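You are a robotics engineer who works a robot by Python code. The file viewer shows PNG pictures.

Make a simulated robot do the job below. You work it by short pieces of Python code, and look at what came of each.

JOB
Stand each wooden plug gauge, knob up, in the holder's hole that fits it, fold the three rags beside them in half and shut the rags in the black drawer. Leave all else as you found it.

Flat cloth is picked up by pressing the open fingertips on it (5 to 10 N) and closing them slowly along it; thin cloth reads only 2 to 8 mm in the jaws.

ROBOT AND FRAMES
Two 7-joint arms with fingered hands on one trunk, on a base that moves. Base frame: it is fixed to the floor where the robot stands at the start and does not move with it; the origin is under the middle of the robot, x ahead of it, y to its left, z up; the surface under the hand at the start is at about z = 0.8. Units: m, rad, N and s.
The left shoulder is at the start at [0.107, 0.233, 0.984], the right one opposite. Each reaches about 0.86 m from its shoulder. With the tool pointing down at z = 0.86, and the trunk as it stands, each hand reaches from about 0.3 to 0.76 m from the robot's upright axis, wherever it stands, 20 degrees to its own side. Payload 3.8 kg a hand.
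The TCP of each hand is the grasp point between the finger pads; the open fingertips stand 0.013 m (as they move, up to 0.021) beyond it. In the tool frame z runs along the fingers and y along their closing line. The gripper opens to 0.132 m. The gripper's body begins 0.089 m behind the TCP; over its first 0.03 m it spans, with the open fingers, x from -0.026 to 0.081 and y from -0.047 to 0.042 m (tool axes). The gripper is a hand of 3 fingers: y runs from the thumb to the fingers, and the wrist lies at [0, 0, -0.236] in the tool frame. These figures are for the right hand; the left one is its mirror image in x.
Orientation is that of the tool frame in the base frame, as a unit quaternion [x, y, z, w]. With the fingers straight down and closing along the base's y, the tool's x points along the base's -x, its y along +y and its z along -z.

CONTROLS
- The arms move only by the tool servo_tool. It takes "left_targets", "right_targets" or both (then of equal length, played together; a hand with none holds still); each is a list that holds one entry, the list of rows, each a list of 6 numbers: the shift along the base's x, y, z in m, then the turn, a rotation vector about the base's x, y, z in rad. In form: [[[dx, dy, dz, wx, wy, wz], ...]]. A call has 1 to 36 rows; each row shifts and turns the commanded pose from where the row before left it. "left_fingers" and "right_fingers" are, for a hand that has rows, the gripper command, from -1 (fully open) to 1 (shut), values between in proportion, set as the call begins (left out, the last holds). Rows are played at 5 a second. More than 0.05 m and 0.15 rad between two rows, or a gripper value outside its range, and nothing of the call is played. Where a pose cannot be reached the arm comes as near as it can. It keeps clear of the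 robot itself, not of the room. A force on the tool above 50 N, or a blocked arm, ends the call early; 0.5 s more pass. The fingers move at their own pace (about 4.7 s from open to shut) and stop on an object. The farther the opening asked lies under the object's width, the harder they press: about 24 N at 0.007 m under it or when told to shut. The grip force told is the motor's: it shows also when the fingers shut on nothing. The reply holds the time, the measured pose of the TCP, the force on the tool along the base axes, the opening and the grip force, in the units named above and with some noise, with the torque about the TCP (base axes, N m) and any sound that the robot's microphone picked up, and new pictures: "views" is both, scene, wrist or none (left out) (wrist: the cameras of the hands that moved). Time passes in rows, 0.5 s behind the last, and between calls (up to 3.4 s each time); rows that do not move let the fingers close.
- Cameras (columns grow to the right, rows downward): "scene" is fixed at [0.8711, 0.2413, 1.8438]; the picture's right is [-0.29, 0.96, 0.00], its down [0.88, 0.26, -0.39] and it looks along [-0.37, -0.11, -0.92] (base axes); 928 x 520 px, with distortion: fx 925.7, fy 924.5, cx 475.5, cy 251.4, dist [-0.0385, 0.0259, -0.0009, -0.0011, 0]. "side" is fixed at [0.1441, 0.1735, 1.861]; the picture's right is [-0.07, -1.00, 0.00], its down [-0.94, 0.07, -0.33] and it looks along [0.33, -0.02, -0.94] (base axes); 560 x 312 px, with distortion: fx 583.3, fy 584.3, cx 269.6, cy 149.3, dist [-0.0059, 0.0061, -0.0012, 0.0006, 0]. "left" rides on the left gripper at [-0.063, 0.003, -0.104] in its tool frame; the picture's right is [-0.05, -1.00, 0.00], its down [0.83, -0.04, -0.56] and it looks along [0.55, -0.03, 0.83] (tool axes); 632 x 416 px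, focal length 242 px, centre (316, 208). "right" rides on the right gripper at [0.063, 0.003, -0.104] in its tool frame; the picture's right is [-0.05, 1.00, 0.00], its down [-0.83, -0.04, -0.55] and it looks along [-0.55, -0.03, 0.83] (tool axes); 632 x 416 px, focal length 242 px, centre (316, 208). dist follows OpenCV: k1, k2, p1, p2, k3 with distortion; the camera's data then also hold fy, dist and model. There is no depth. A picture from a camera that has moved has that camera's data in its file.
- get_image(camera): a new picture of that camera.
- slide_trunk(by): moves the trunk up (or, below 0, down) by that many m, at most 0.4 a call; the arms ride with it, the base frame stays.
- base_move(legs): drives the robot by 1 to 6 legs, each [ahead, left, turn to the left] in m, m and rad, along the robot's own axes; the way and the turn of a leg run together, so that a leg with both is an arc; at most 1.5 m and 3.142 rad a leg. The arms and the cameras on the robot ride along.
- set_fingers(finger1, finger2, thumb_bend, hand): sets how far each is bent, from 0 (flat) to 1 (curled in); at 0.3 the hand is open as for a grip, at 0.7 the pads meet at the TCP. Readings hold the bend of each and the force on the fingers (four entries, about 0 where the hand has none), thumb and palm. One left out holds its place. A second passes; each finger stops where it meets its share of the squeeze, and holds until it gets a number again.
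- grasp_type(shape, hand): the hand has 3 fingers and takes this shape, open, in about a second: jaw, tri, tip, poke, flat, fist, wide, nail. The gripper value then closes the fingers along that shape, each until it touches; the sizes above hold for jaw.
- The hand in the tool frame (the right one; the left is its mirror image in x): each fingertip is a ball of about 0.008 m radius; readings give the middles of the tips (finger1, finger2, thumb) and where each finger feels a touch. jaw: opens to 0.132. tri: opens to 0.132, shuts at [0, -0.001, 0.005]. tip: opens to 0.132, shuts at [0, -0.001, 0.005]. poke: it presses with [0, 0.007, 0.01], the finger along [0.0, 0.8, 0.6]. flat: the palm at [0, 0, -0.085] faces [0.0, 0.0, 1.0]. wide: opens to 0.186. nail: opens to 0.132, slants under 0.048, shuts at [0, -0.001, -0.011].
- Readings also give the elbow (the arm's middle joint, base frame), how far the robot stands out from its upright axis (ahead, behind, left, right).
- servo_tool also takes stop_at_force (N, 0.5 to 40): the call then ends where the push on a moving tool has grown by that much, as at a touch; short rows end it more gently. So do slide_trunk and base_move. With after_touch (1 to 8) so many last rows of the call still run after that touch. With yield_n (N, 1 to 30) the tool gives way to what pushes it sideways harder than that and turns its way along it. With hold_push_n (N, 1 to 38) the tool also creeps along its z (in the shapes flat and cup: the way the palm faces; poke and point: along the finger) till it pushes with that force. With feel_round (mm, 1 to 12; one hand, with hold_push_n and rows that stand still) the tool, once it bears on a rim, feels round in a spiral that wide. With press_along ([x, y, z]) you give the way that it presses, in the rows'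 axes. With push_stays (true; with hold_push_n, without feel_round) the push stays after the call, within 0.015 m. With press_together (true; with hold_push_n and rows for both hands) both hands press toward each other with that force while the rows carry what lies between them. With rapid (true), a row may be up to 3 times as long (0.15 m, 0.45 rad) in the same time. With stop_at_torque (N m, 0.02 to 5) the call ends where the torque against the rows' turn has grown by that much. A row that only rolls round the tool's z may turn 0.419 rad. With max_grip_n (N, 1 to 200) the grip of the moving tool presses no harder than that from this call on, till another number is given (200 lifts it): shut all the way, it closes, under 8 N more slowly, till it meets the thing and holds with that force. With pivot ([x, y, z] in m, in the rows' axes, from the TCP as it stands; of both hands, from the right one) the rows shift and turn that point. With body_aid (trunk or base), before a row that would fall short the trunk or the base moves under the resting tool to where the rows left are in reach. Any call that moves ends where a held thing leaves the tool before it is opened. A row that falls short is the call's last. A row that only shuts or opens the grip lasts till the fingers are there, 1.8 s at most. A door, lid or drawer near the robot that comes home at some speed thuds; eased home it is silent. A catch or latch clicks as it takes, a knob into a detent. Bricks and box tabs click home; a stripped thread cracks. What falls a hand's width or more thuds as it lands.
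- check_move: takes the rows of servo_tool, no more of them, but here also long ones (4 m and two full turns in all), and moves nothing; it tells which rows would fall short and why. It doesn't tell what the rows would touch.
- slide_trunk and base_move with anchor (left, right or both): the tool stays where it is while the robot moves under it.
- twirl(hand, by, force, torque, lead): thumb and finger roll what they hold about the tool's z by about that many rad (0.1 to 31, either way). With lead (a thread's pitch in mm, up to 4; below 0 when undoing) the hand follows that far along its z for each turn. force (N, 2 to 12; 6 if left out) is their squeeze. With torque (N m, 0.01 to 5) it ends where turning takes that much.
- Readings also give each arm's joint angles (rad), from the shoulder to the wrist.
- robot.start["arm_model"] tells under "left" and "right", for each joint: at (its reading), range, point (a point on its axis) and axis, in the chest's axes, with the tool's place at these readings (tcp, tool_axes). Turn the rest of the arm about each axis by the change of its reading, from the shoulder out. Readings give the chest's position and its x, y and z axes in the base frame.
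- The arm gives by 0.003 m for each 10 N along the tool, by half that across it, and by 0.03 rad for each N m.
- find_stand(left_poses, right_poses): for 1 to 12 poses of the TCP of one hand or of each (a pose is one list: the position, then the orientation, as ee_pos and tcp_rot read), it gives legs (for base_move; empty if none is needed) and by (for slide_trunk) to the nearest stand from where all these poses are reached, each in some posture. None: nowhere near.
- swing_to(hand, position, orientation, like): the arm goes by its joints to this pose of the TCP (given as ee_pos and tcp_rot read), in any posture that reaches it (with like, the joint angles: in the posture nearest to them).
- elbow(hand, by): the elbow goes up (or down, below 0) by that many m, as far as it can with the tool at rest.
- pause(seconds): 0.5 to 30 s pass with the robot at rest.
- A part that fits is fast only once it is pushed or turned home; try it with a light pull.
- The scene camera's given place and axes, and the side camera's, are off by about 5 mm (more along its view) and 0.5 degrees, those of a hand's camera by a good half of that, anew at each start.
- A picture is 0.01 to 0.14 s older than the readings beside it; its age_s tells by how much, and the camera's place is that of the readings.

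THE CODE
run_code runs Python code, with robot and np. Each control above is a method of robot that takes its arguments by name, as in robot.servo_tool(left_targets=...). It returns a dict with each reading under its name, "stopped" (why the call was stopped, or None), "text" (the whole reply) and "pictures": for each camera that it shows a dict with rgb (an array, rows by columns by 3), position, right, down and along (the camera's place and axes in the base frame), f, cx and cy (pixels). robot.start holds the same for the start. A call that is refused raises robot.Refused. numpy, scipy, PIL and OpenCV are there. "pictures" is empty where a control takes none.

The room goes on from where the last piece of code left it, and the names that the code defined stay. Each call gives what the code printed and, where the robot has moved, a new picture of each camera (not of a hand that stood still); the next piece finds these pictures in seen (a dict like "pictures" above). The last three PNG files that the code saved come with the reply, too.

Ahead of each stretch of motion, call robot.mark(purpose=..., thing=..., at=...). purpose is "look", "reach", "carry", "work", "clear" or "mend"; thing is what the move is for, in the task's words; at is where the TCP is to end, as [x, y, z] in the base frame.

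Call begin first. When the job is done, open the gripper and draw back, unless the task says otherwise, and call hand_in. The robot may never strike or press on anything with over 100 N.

Request:
begin()

```text
The code runs in /workdir/runs/start0.
time_s: 0.0
left_ee_pos: [0.3909, 0.3497, 0.9142]
left_tcp_rot: [0.003, 1.0, -0.001, 0.002]
left_ft_force: [0.0, 0.0, 0.0]
left_wrist_torque: [0.0, 0.0, 0.0]
left_finger_gap: 0.1318
left_finger_force: 0.0
left_shape: jaw
left_bend: [0.3, 0.3, 0.3]
left_finger forces: [0.0, 0.0, 0.1, 0.1, 0.0, 0.0]
left_fingertips: [[-0.0125, 0.0736, 0.0054], [0.012, 0.0733, 0.005], [-0.0003, -0.0749, 0.005]]
left_joint angles: [2.217, 1.923, -1.178, 2.145, -1.119, 1.78, -0.78]
left_elbow: [0.17, 0.5382, 1.0749]
right_ee_pos: [0.4936, -0.0515, 0.9125]
right_tcp_rot: [0.0, 1.0, 0.003, 0.003]
right_ft_force: [0.0, 0.0, 0.0]
right_wrist_torque: [0.0, 0.0, 0.0]
right_finger_gap: 0.1318
right_finger_force: 0.1
right_shape: jaw
right_bend: [0.3, 0.3, 0.3]
right_finger forces: [0.0, 0.1, 0.0, 0.0, 0.0, 0.0]
right_fingertips: [[0.0118, 0.0737, 0.0055], [-0.012, 0.074, 0.0053], [-0.0001, -0.0754, 0.0043]]
right_joint angles: [2.443, 0.942, -1.353, 1.695, 1.941, -1.677, -0.255]
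right_elbow: [0.392, -0.3312, 1.1051]
trunk travel left (down, up): [-0.275, 0.207]
robot x, y, heading: [-0.001, -0.0021, 0.002]
stands out: [0.54, 0.29, 0.61, 0.39]
chest position: [0.0593, 0.0, 0.9786]
chest axes: [[0.8295, 0.0, -0.5585], [0.0, 1.0, 0.0], [0.5585, 0.0, 0.8295]]
at 0 s; pictures: scene, right, left, side
```

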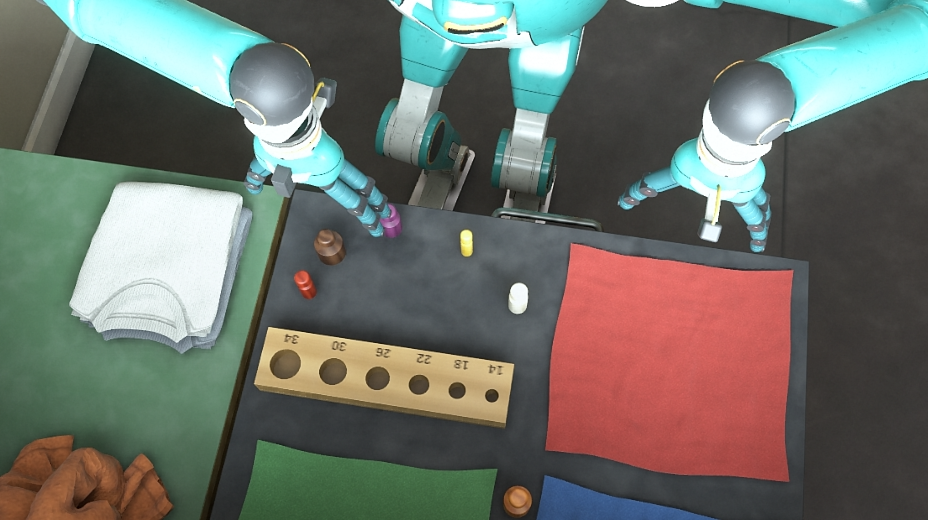

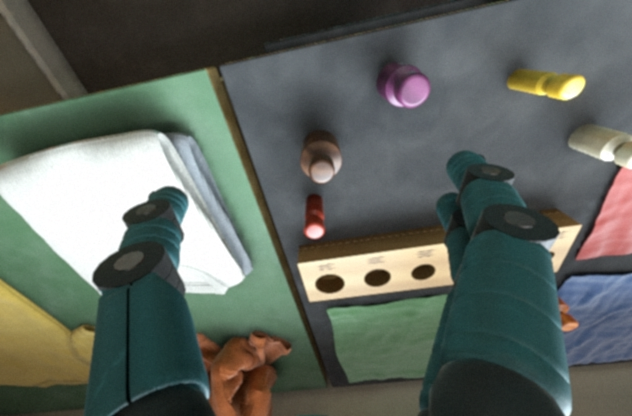

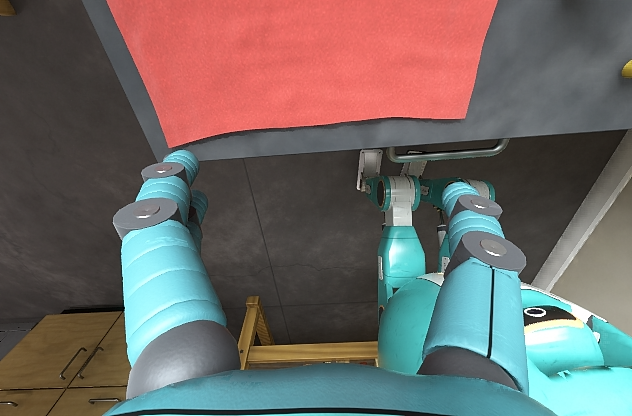

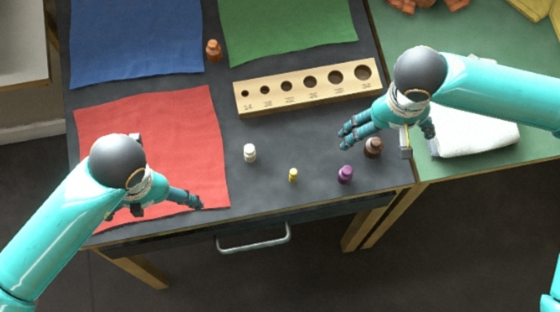

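```python
import numpy as np, cv2, os
from PIL import Image
print(os.getcwd())
S=robot.start
print(S.keys())
for k,v in S['pictures'].items():
    print(k,{kk:(vv if kk!='rgb' else vv.shape) for kk,vv in v.items()})
print(S['arm_model'])
def save(name,img,scale=1,crop=None):
    a=np.array(img)
    if crop: a=a[crop[1]:crop[3],crop[0]:crop[2]]
    if scale!=1: a=cv2.resize(a,None,fx=scale,fy=scale,interpolation=cv2.INTER_CUBIC)
    Image.fromarray(a).save(name)
P0=S['pictures']
save('scene0.png',P0['scene']['rgb'],2)
save('side0.png',P0['side']['rgb'],3)
save('right0.png',P0['right']['rgb'],2.5)
```

```text
/workdir/runs/start0
dict_keys(['stopped', 'text', 'time_s', 'left_ee_pos', 'left_tcp_rot', 'left_ft_force', 'left_wrist_torque', 'left_finger_gap', 'left_finger_force', 'left_shape', 'left_bend', 'left_finger forces', 'left_fingertips', 'left_joint angles', 'left_elbow', 'right_ee_pos', 'right_tcp_rot', 'right_ft_force', 'right_wrist_torque', 'right_finger_gap', 'right_finger_force', 'right_shape', 'right_bend', 'right_finger forces', 'right_fingertips', 'right_joint angles', 'right_elbow', 'trunk travel left (down, up)', 'robot x, y, heading', 'stands out', 'chest position', 'chest axes', 'pictures', 'arm_model'])
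scene {'position': array([0.8711, 0.2413, 1.8438]), 'right': array([-0.287 ,  0.9579,  0.    ]), 'down': array([ 0.8835,  0.2647, -0.3864]), 'along': array([-0.3702, -0.1109, -0.9223]), 'f': 925.7, 'cx': 475.5, 'cy': 251.4, 'fy': 924.5, 'dist': array([-0.0385,  0.0259, -0.0009, -0.0011,  0.    ]), 'model': 'radial', 'age_s': 0.042, 'rgb': (520, 928, 3)}
right {'position': array([ 0.4315, -0.0487,  1.0165]), 'right': array([0.0518, 0.9987, 0.0049]), 'down': array([ 0.828 , -0.0457,  0.5587]), 'along': array([ 0.5582, -0.0248, -0.8293]), 'f': 241.5, 'cx': 316.0, 'cy': 208.0, 'age_s': 0.044, 'rgb': (416, 632, 3)}
left {'position': array([0.4528, 0.3535, 1.019 ]), 'right': array([ 0.0467, -0.9989,  0.0026]), 'down': array([-0.8328, -0.0374,  0.5523]), 'along': array([-0.5516, -0.0279, -0.8336]), 'f': 241.5, 'cx': 316.0, 'cy': 208.0, 'age_s': 0.024, 'rgb': (416, 632, 3)}
side {'position': array([0.1441, 0.1735, 1.861 ]), 'right': array([-0.0698, -0.9976,  0.    ]), 'down': array([-0.9406,  0.0658, -0.333 ]), 'along': array([ 0.3322, -0.0232, -0.9429]), 'f': 583.3, 'cx': 269.6, 'cy': 149.3, 'fy': 584.3, 'dist': array([-0.0059,  0.0061, -0.0012,  0.0006,  0.    ]), 'model': 'radial', 'age_s': 0.098, 'rgb': (312, 560, 3)}
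{'left': {'at': [2.21622, 1.92283, -1.17827, 2.14553, -1.11928, 1.78076, -0.77981], 'range': [[-1.15192, 2.96706], [-0.40143, 2.56563], [-2.56563, 2.56563], [0.03491, 2.51327], [-2.86234, 2.86234], [-2.00713, 2.00713], [-3.00197, 3.00197]], 'point': [[0.02, 0.1739, 0.0], [0.0363, 0.2333, 0.0312], [0.0323, 0.3264, 0.0569], [0.0379, 0.5377, 0.1415], [0.0877, 0.4917, 0.2146], [0.1784, 0.3503, 0.3275], [0.2093, 0.3502, 0.282]], 'axis': [[0.0, -0.9553, -0.2955], [-0.6015, -0.2361, 0.7632], [0.0416, -0.9633, -0.2652], [0.8609, 0.1692, -0.4797], [-0.4482, 0.6985, -0.5578], [0.5922, 0.6995, 0.4001], [-0.5615, 0.0021, 0.8274]], 'slides': [False, False, False, False, False, False, False], 'tcp': [0.3111, 0.3498, 0.1319], 'tool_axes': [[-0.8274, 0.0052, -0.5616], [0.0055, 1.0, 0.0011], [0.5615, -0.0021, -0.8274]]}, 'right': {'at': [2.44381, 0.94161, -1.35315, 1.69437, 1.94063, -1.67709, -0.25517], 'range': [[-1.15192, 2.96706], [-0.40143, 2.56563], [-2.56563, 2.56563], [0.03491, 2.51327], [-2.86234, 2.86234], [-2.00713, 2.00713], [-3.00197, 3.00197]], 'point': [[0.02, -0.1739, 0.0], [0.0331, -0.2323, 0.0344], [0.0829, -0.27, 0.1082], [0.2053, -0.3309, 0.2902], [0.235, -0.2474, 0.336], [0.2643, -0.0528, 0.3831], [0.2952, -0.0525, 0.3376]], 'axis': [[0.0, -0.9553, 0.2955], [0.7662, -0.1899, -0.6139], [0.5148, -0.3904, 0.7633], [-0.8312, -0.0092, 0.5559], [0.145, 0.9617, 0.2326], [0.8009, -0.2521, 0.5432], [0.5624, 0.0049, -0.8269]], 'slides': [False, False, False, False, False, False, False], 'tcp': [0.3972, -0.0516, 0.1877], 'tool_axes': [[-0.8269, -0.0002, -0.5624], [-0.0029, 1.0, 0.004], [0.5624, 0.0049, -0.8269]]}}
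at 0 s; pictures: scene0.png, side0.png, right0.png
```

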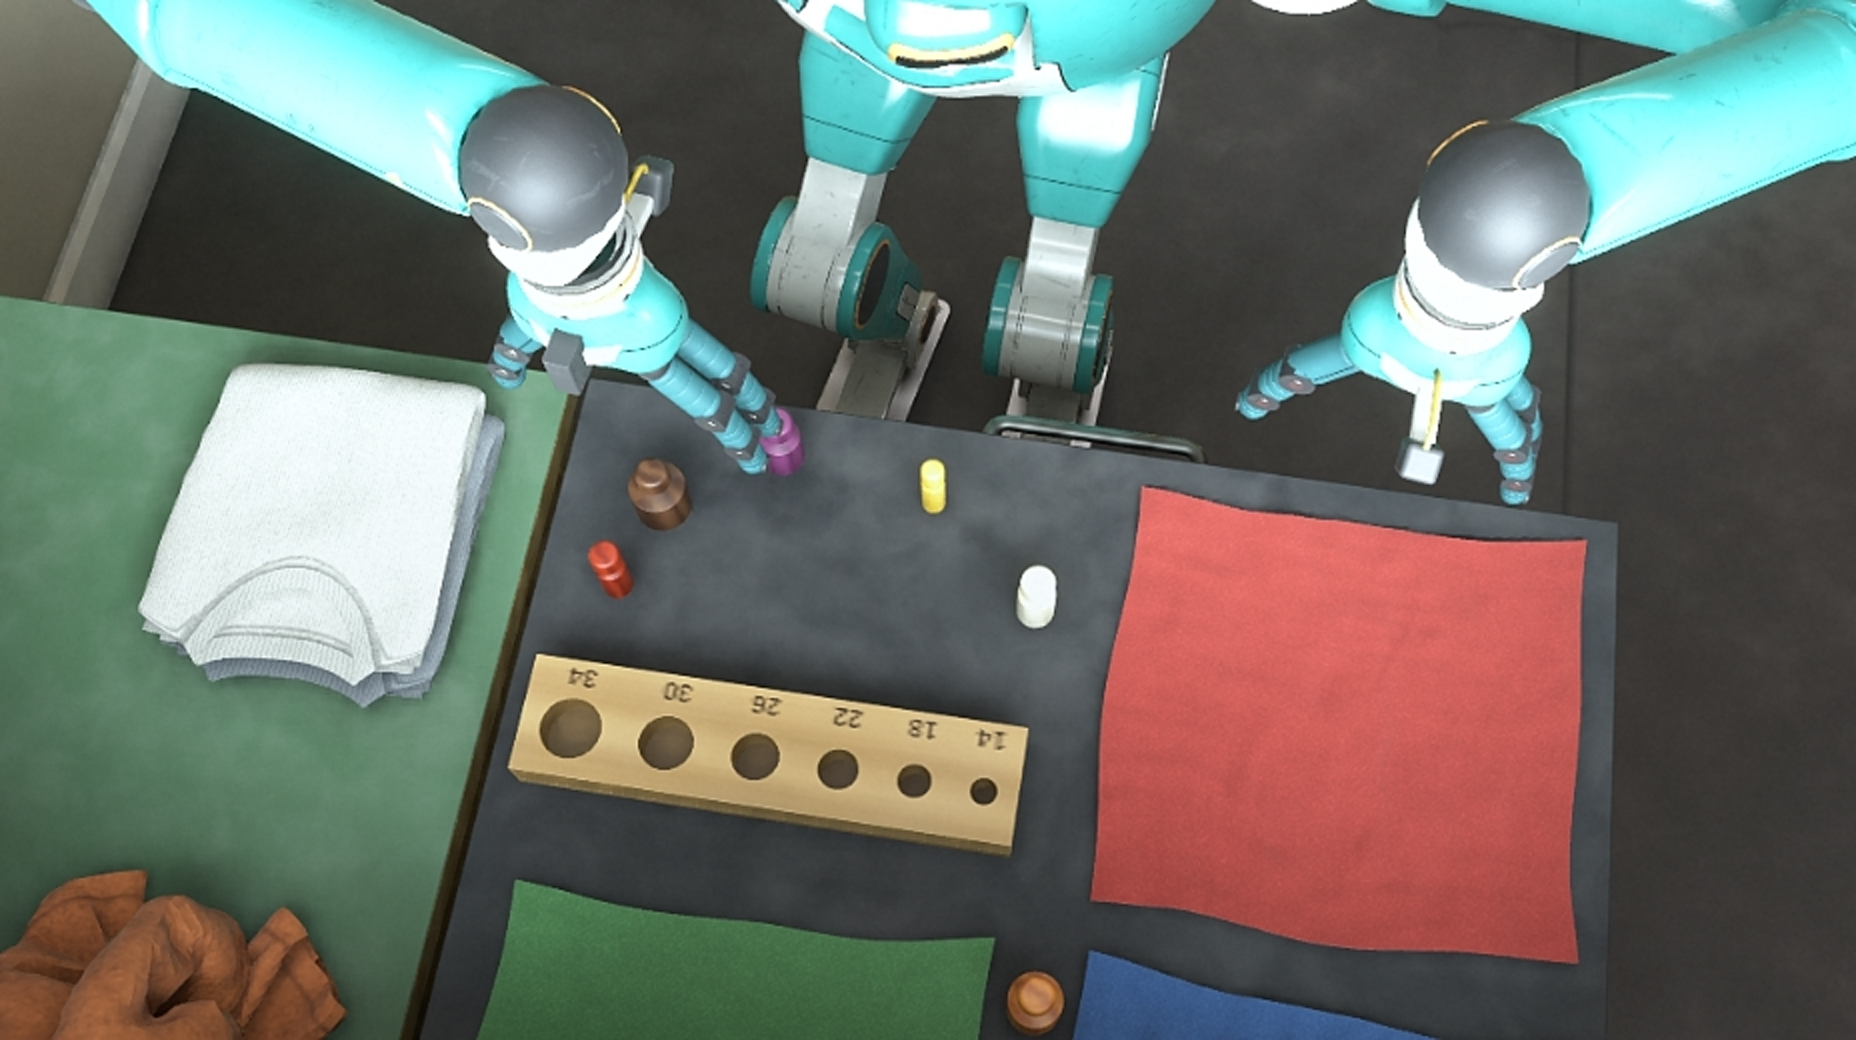

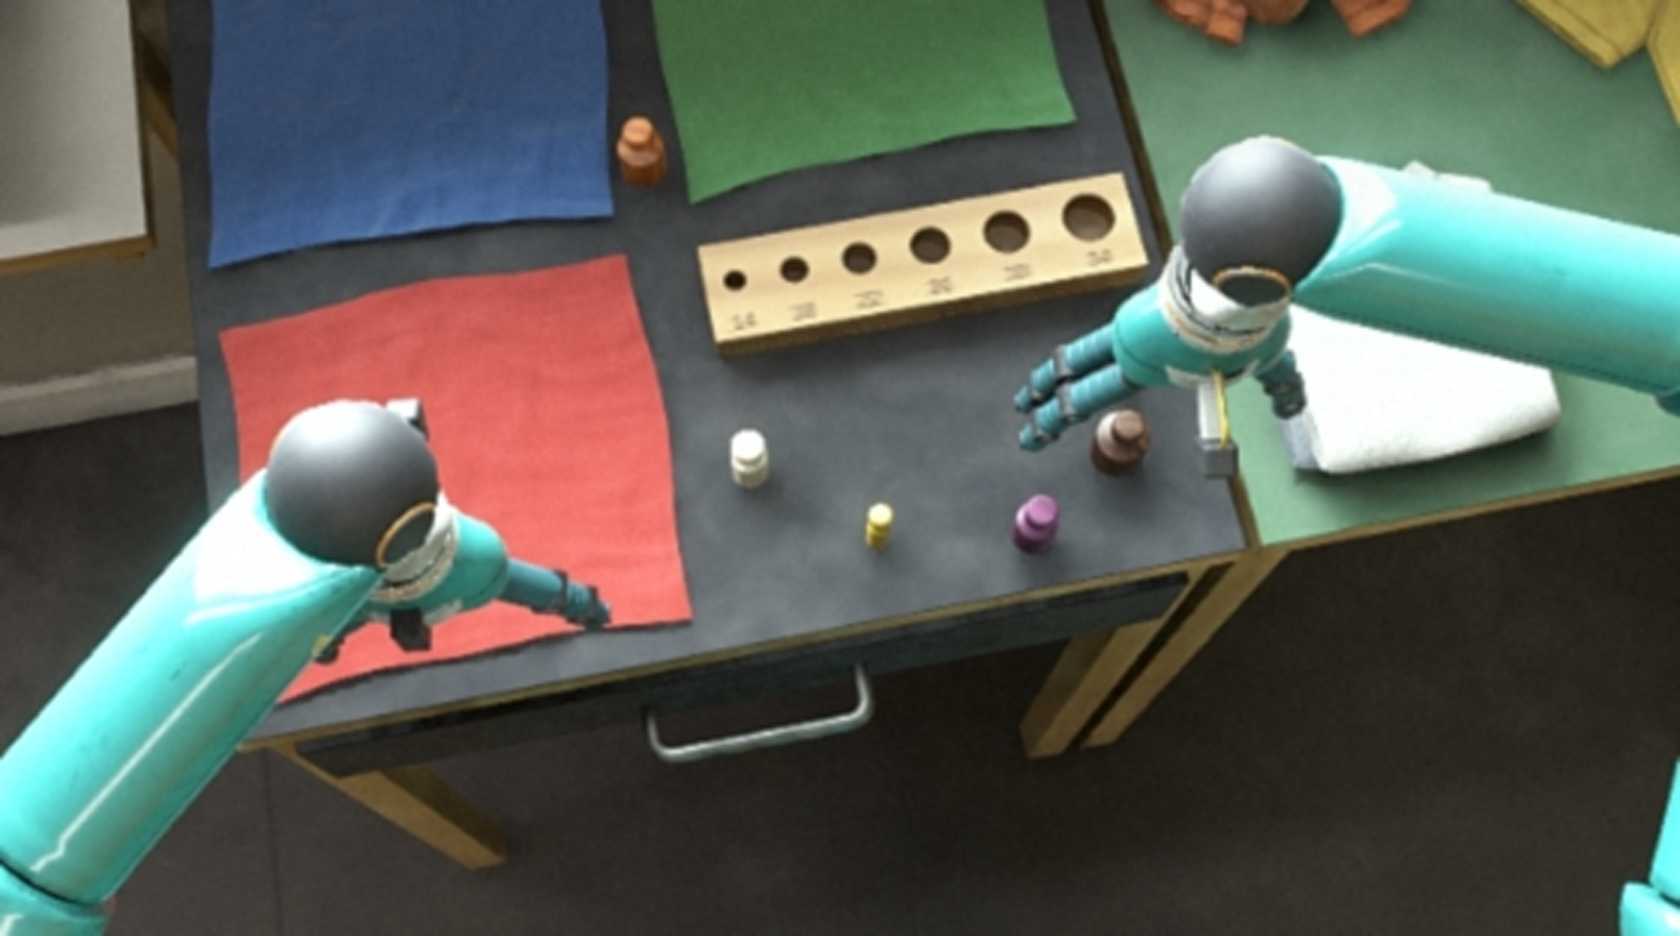

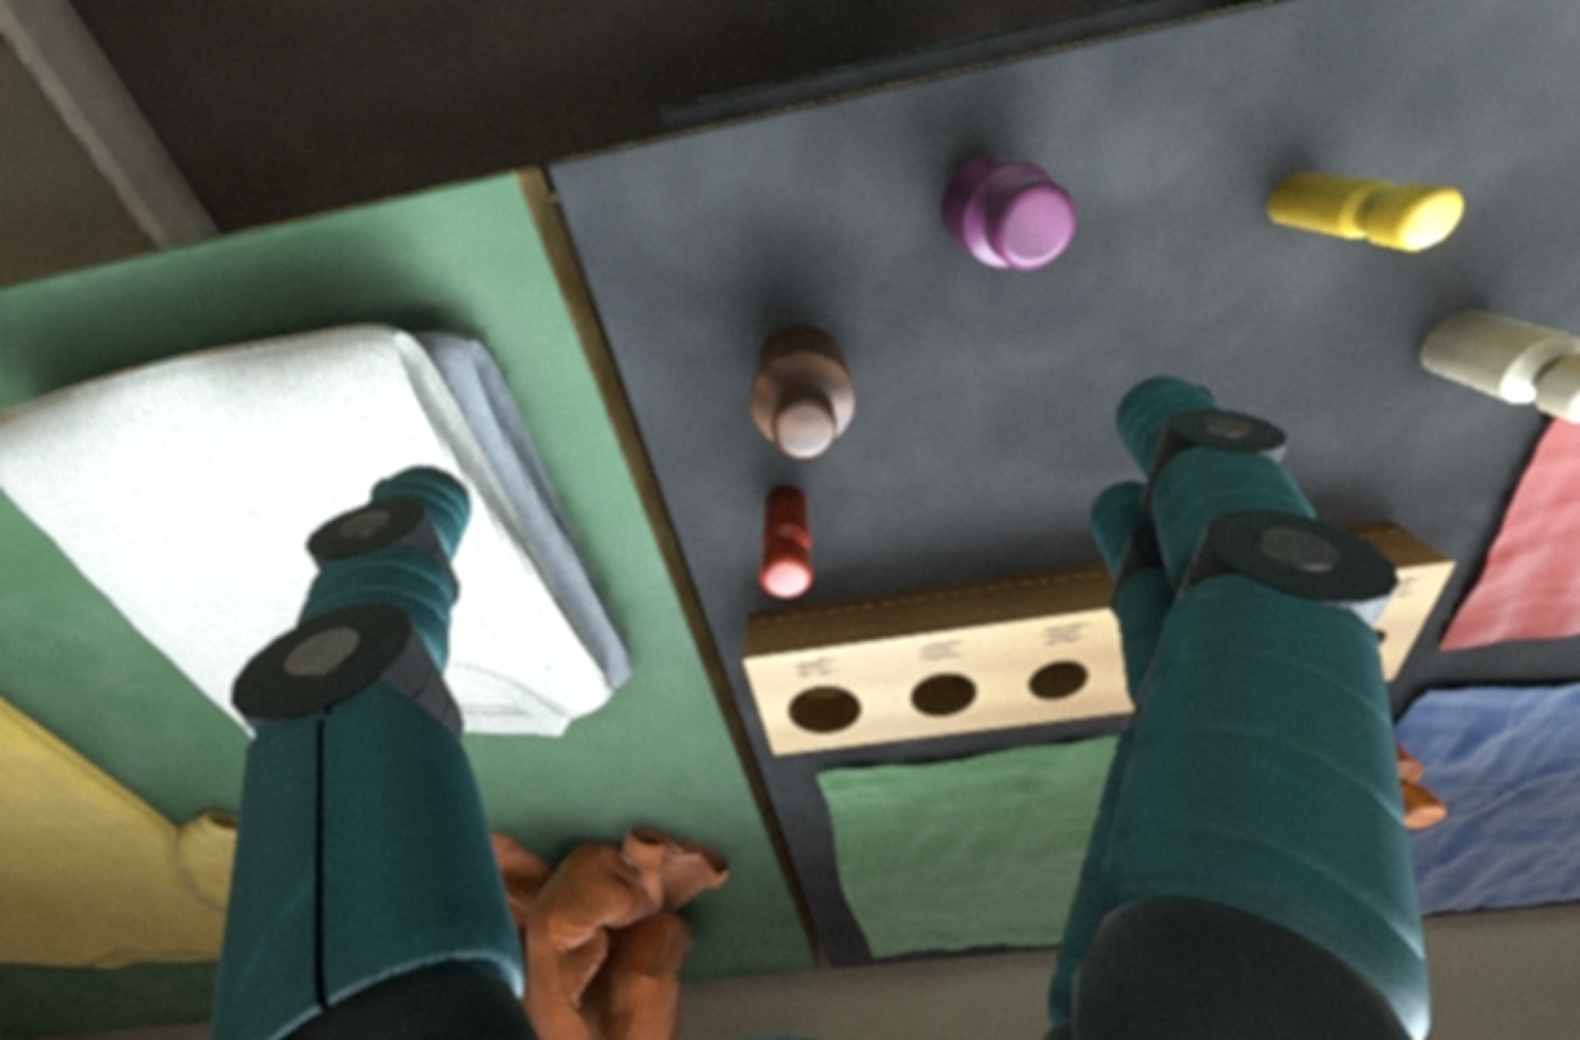

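```python
from scipy.spatial.transform import Rotation as Rot
def cam_R(c): 
    R=np.array([c['right'],c['down'],c['along']],float)
    u,s,vt=np.linalg.svd(R); return u@vt
def cam_K(c): return np.array([[c['f'],0,c['cx']],[0,c.get('fy',c['f']),c['cy']],[0,0,1.]])
def cam_D(c): return np.array(c.get('dist',np.zeros(5)),float)
def proj(c,P):
    P=np.atleast_2d(np.array(P,float)); X=(P-c['position'])@cam_R(c).T
    uv,_=cv2.projectPoints(X.reshape(-1,1,3),np.zeros(3),np.zeros(3),cam_K(c),cam_D(c))
    return uv.reshape(-1,2)
def ray(c,uv):
    n=cv2.undistortPoints(np.array(uv,float).reshape(-1,1,2),cam_K(c),cam_D(c)).reshape(-1,2)
    d=np.c_[n,np.ones(len(n))]@cam_R(c); return d/np.linalg.norm(d,axis=1,keepdims=True)
def onz(c,uv,z):
    d=ray(c,uv); t=(z-c['position'][2])/d[:,2]; r=c['position']+d*t[:,None]
    return r[0] if np.ndim(uv)==1 else r
def tri(obs):
    A=np.zeros((3,3));b=np.zeros(3)
    for c,uv in obs:
        d=ray(c,uv)[0];M=np.eye(3)-np.outer(d,d);A+=M;b+=M@c['position']
    p=np.linalg.solve(A,b)
    return p,[np.round(proj(c,p)[0]-uv,1) for c,uv in obs]
def getcam(name,n=1):
    ims=[];
    for i in range(n):
        r=robot.get_image(camera=name); c=r['pictures'][name]; ims.append(c['rgb'].astype(float))
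    c=dict(c); c['rgb']=np.clip(np.mean(ims,0)+.5,0,255).astype(np.uint8); return c
np.set_printoptions(precision=4,suppress=True,linewidth=160)
C0={k:getcam(k,6) for k in ['scene','side','right','left']}
def zoom(name,c,crop,scale,gain=1.0,grid=20,gamma=1.0,marks=None):
    a=c['rgb'] if isinstance(c,dict) else c
    x0,y0,x1,y1=crop
    a=a[y0:y1,x0:x1].astype(float)/255
    a=np.clip(a*gain,0,1)**gamma
    a=cv2.resize((a*255).astype(np.uint8),None,fx=scale,fy=scale,interpolation=cv2.INTER_CUBIC)
    a=np.ascontiguousarray(a)
    f=lambda u,v:(int(round((u-x0+.5)*scale-.5)),int(round((v-y0+.5)*scale-.5)))
    if grid:
        for u in range((x0//grid+1)*grid,x1,grid):
            X=f(u,0)[0]; cv2.line(a,(X,0),(X,8),(255,255,0),1); cv2.putText(a,str(u),(X-12,20),0,0.4,(255,255,0),1)
        for v in range((y0//grid+1)*grid,y1,grid):
            Y=f(0,v)[1]; cv2.line(a,(0,Y),(8,Y),(255,255,0),1); cv2.putText(a,str(v),(10,Y+4),0,0.4,(255,255,0),1)
    if marks is not None:
        for m in np.atleast_2d(marks):
            cv2.circle(a,f(*m),1,(0,255,0),-1)
    Image.fromarray(a).save(name)
zoom('a.png',C0['scene'],(240,180,560,440),5,gamma=0.8)
zoom('b.png',C0['side'],(180,20,440,280),6,gamma=0.7)
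zoom('c.png',C0['left'],(0,0,632,416),2.5,gamma=0.7,grid=40)
```

```text
at 0 s; pictures: a.png, b.png, c.png
```

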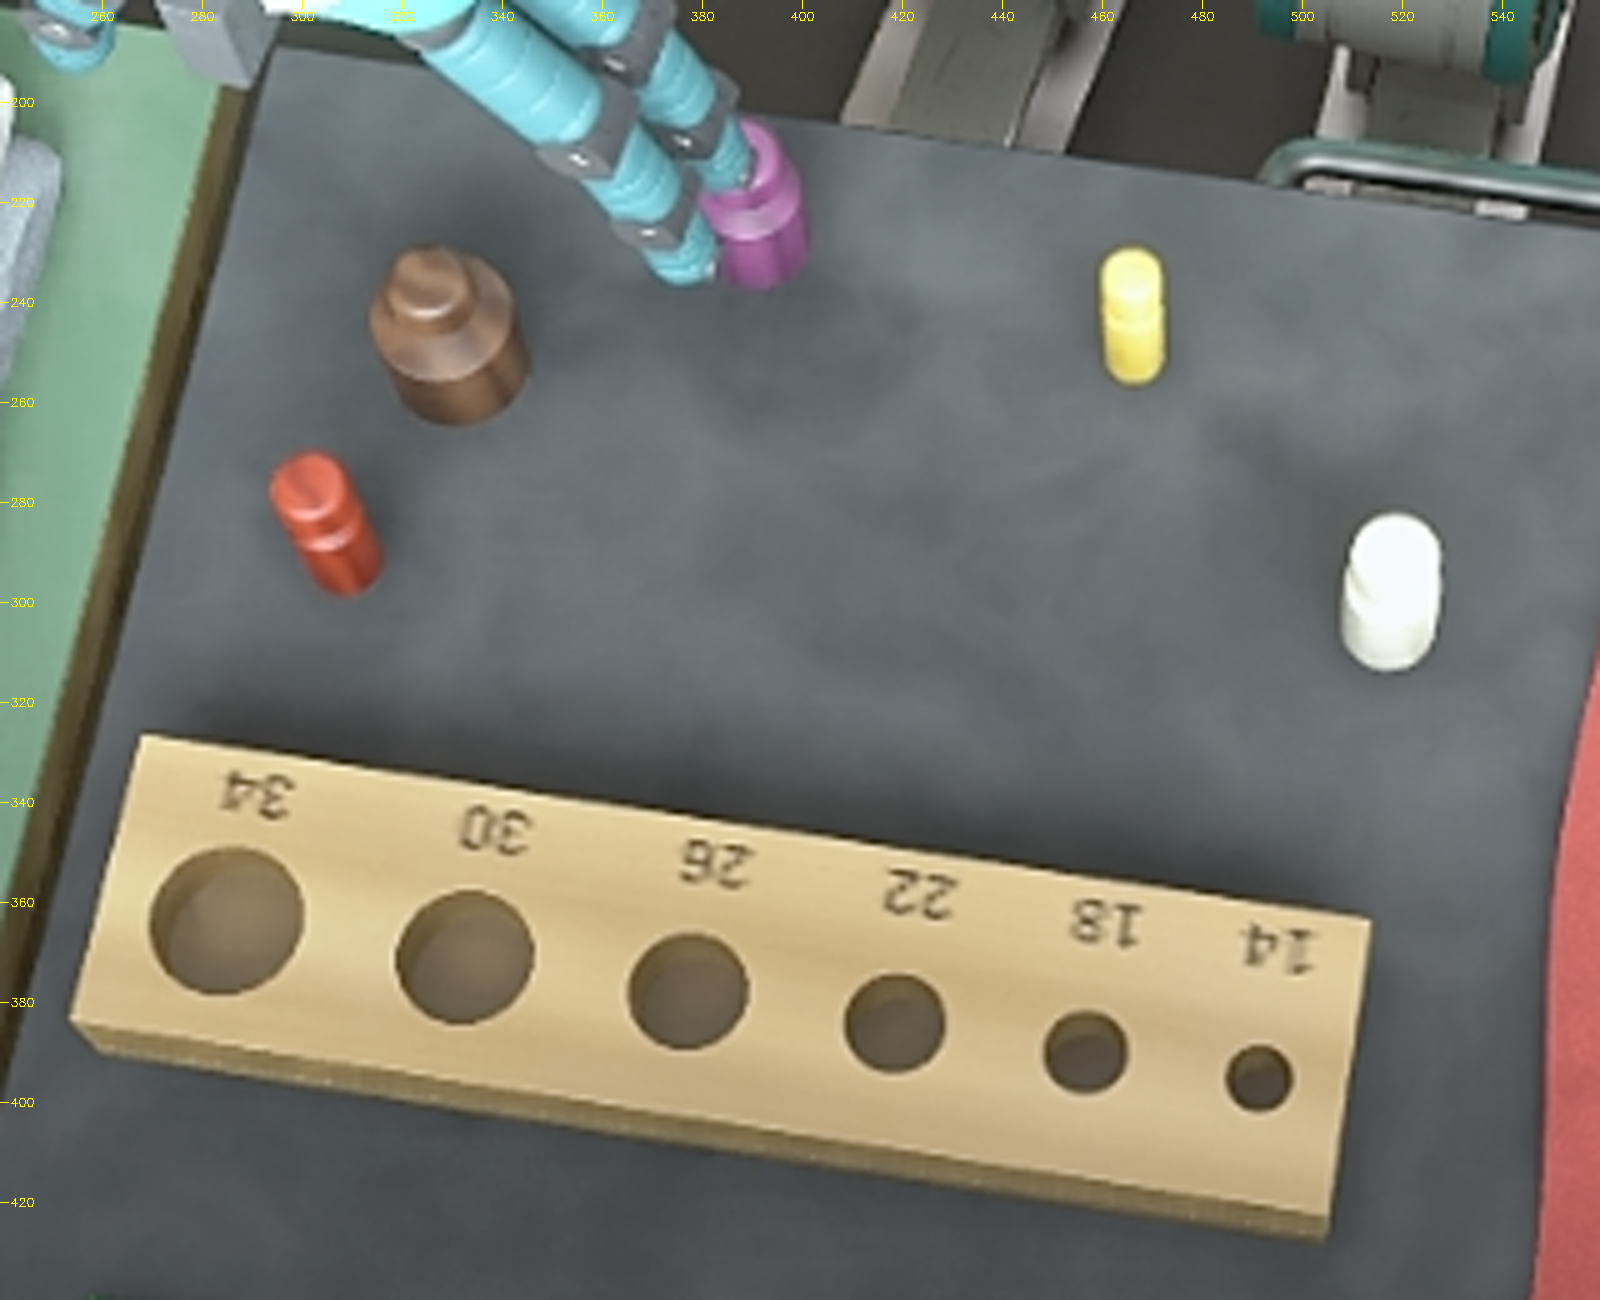

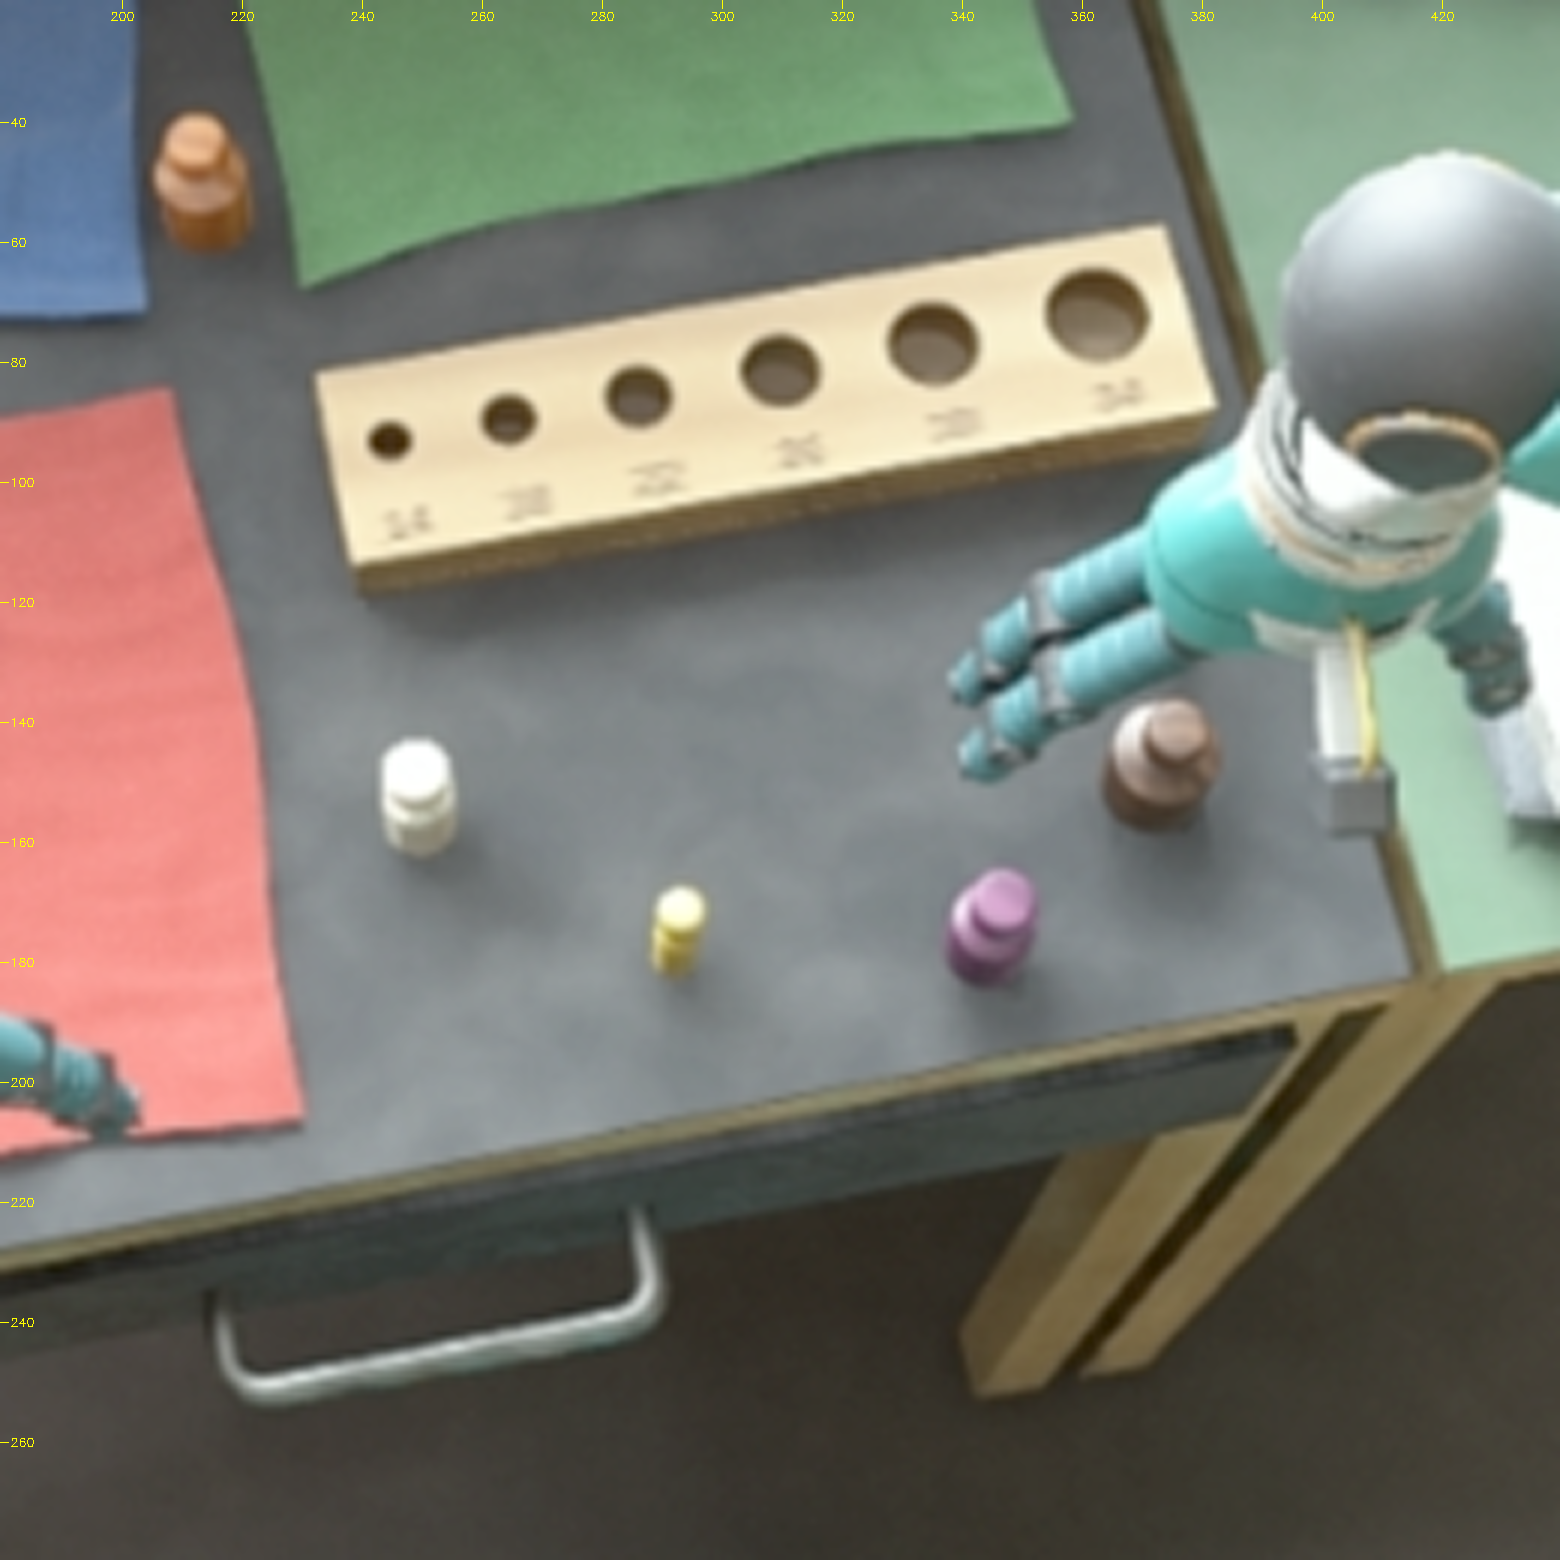

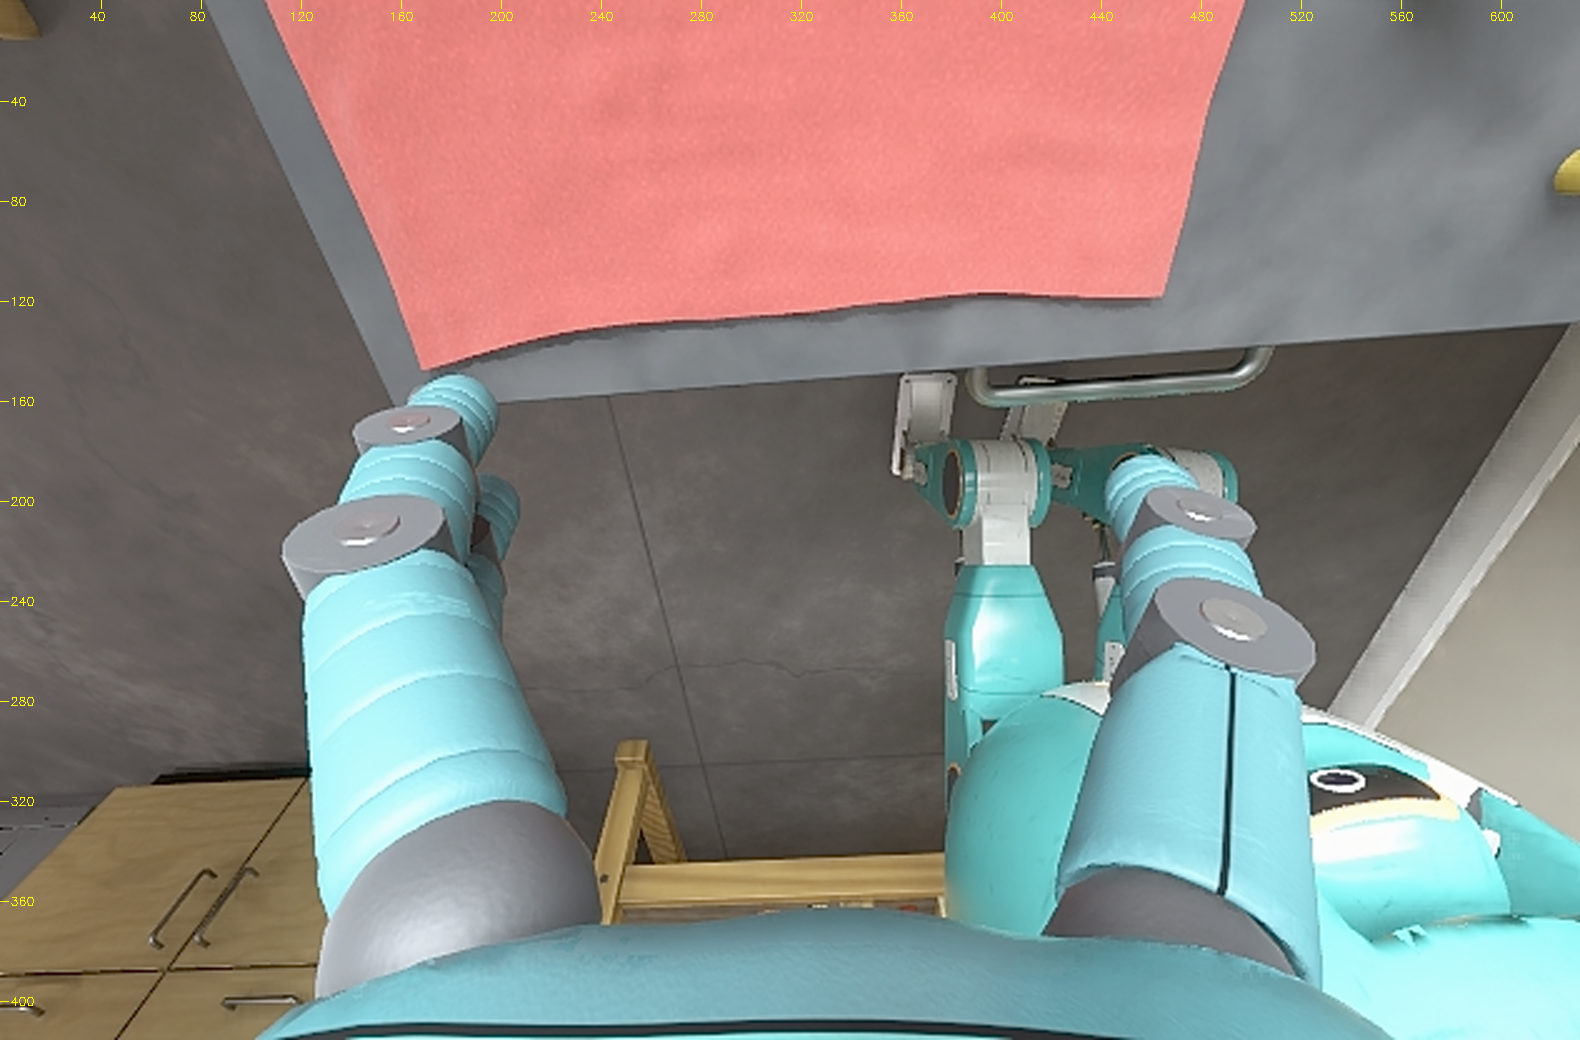

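```python
sc,sd,rc,lc=C0['scene'],C0['side'],C0['right'],C0['left']
def fit_hole(c,uv,r0,ch=0):
    # radial edge search (dark inside, bright outside) + ellipse fit
    from scipy.ndimage import map_coordinates
    g=c['rgb'][...,ch].astype(float); ctr=np.array(uv,float)
    for it in range(3):
        pts=[]
        for a in np.linspace(0,2*np.pi,60,endpoint=False):
            rs=np.arange(r0*0.4,r0*1.5+1.5,0.1); d=np.array([np.cos(a),np.sin(a)])
            p=ctr+rs[:,None]*d
            v=map_coordinates(g,[p[:,1],p[:,0]],order=3)
            dv=np.gradient(v); i=np.argmax(dv); pts.append(p[i])
        pts=np.array(pts,np.float32); e=cv2.fitEllipse(pts); ctr=np.array(e[0])
    return ctr,pts,e
hs=[(285,363.5),(332.5,371),(377,377.7),(418.6,384.3),(456.7,390),(491.4,395.2)]
hd=[(362.4,72),(335,77),(309.5,81.4),(286,85.6),(264.3,89.5),(244.5,93)]
hr=[(329.6,283.3),(377,277.5),(423,271.6)]
H={}
for i,n in enumerate([34,30,26,22,18,14]):
    a,pa,ea=fit_hole(sc,hs[i],n*0.44); b,pb,eb=fit_hole(sd,hd[i],n*0.24)
    obs=[(sc,a),(sd,b)]
    p,e=tri(obs); 
    w=onz(sc,pa,p[2]); rad=np.linalg.norm(w-w.mean(0),axis=1).mean()
    print(n,a,b,p,e,'dia',round(rad*2000,2))
    H[n]=dict(scene=a,side=b)
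    if i<3:
        r,pr,er=fit_hole(rc,hr[i],n*0.33); H[n]['right']=r
        print('   right',r,tri([(sc,a),(rc,r)]),tri([(sd,b),(rc,r)]))
zoom('a.png',rc,(200,20,632,330),3.6,gamma=0.8)
zoom('b.png',sc,(480,190,830,520),4,gamma=0.8)
zoom('c.png',sd,(40,0,260,290),5,gamma=0.7)
```

```text
34 [285.0726 363.253 ] [362.361   72.0905] [ 0.657  -0.0472  0.8263] [array([1.2, 0.3]), array([ 0.7, -0.2])] dia 35.52
   right [329.3812 283.377 ] (array([ 0.6588, -0.0451,  0.8353]), [array([0.8, 0.1]), array([-0.8,  0.3])]) (array([ 0.6494, -0.0435,  0.8419]), [array([ 0.5, -0.2]), array([ 0.8, -0.5])])
30 [332.5306 371.06  ] [335.0577  76.8847] [0.6501 0.0077 0.8268] [array([1.2, 0.3]), array([ 0.7, -0.2])] dia 31.26
   right [376.9693 277.4311] (array([0.6518, 0.0089, 0.8352]), [array([ 0.6, -0. ]), array([-0.6,  0.2])]) (array([0.6452, 0.0095, 0.8388]), [array([ 0.7, -0.6]), array([ 1.3, -1.1])])
26 [377.1533 377.8551] [309.6261  81.4024] [0.6432 0.0588 0.8279] [array([1.1, 0.3]), array([ 0.7, -0.1])] dia 27.25
   right [422.8354 271.6344] (array([0.6448, 0.059 , 0.8352]), [array([ 0.3, -0.1]), array([-0.3,  0.1])]) (array([0.6408, 0.0595, 0.8364]), [array([ 0.7, -0.9]), array([ 1.3, -1.6])])
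22 [418.5762 384.2605] [285.9684  85.6405] [0.637  0.1058 0.8286] [array([1.1, 0.2]), array([ 0.6, -0.1])] dia 23.05
18 [456.6907 390.0319] [264.3382  89.467 ] [0.6313 0.1486 0.8295] [array([1. , 0.2]), array([ 0.6, -0.1])] dia 19.16
14 [491.3961 395.2508] [244.5207  93.0257] [0.626  0.1875 0.8302] [array([0.9, 0.2]), array([ 0.5, -0.1])] dia 15.15
at 0 s; pictures: a.png, b.png, c.png
```

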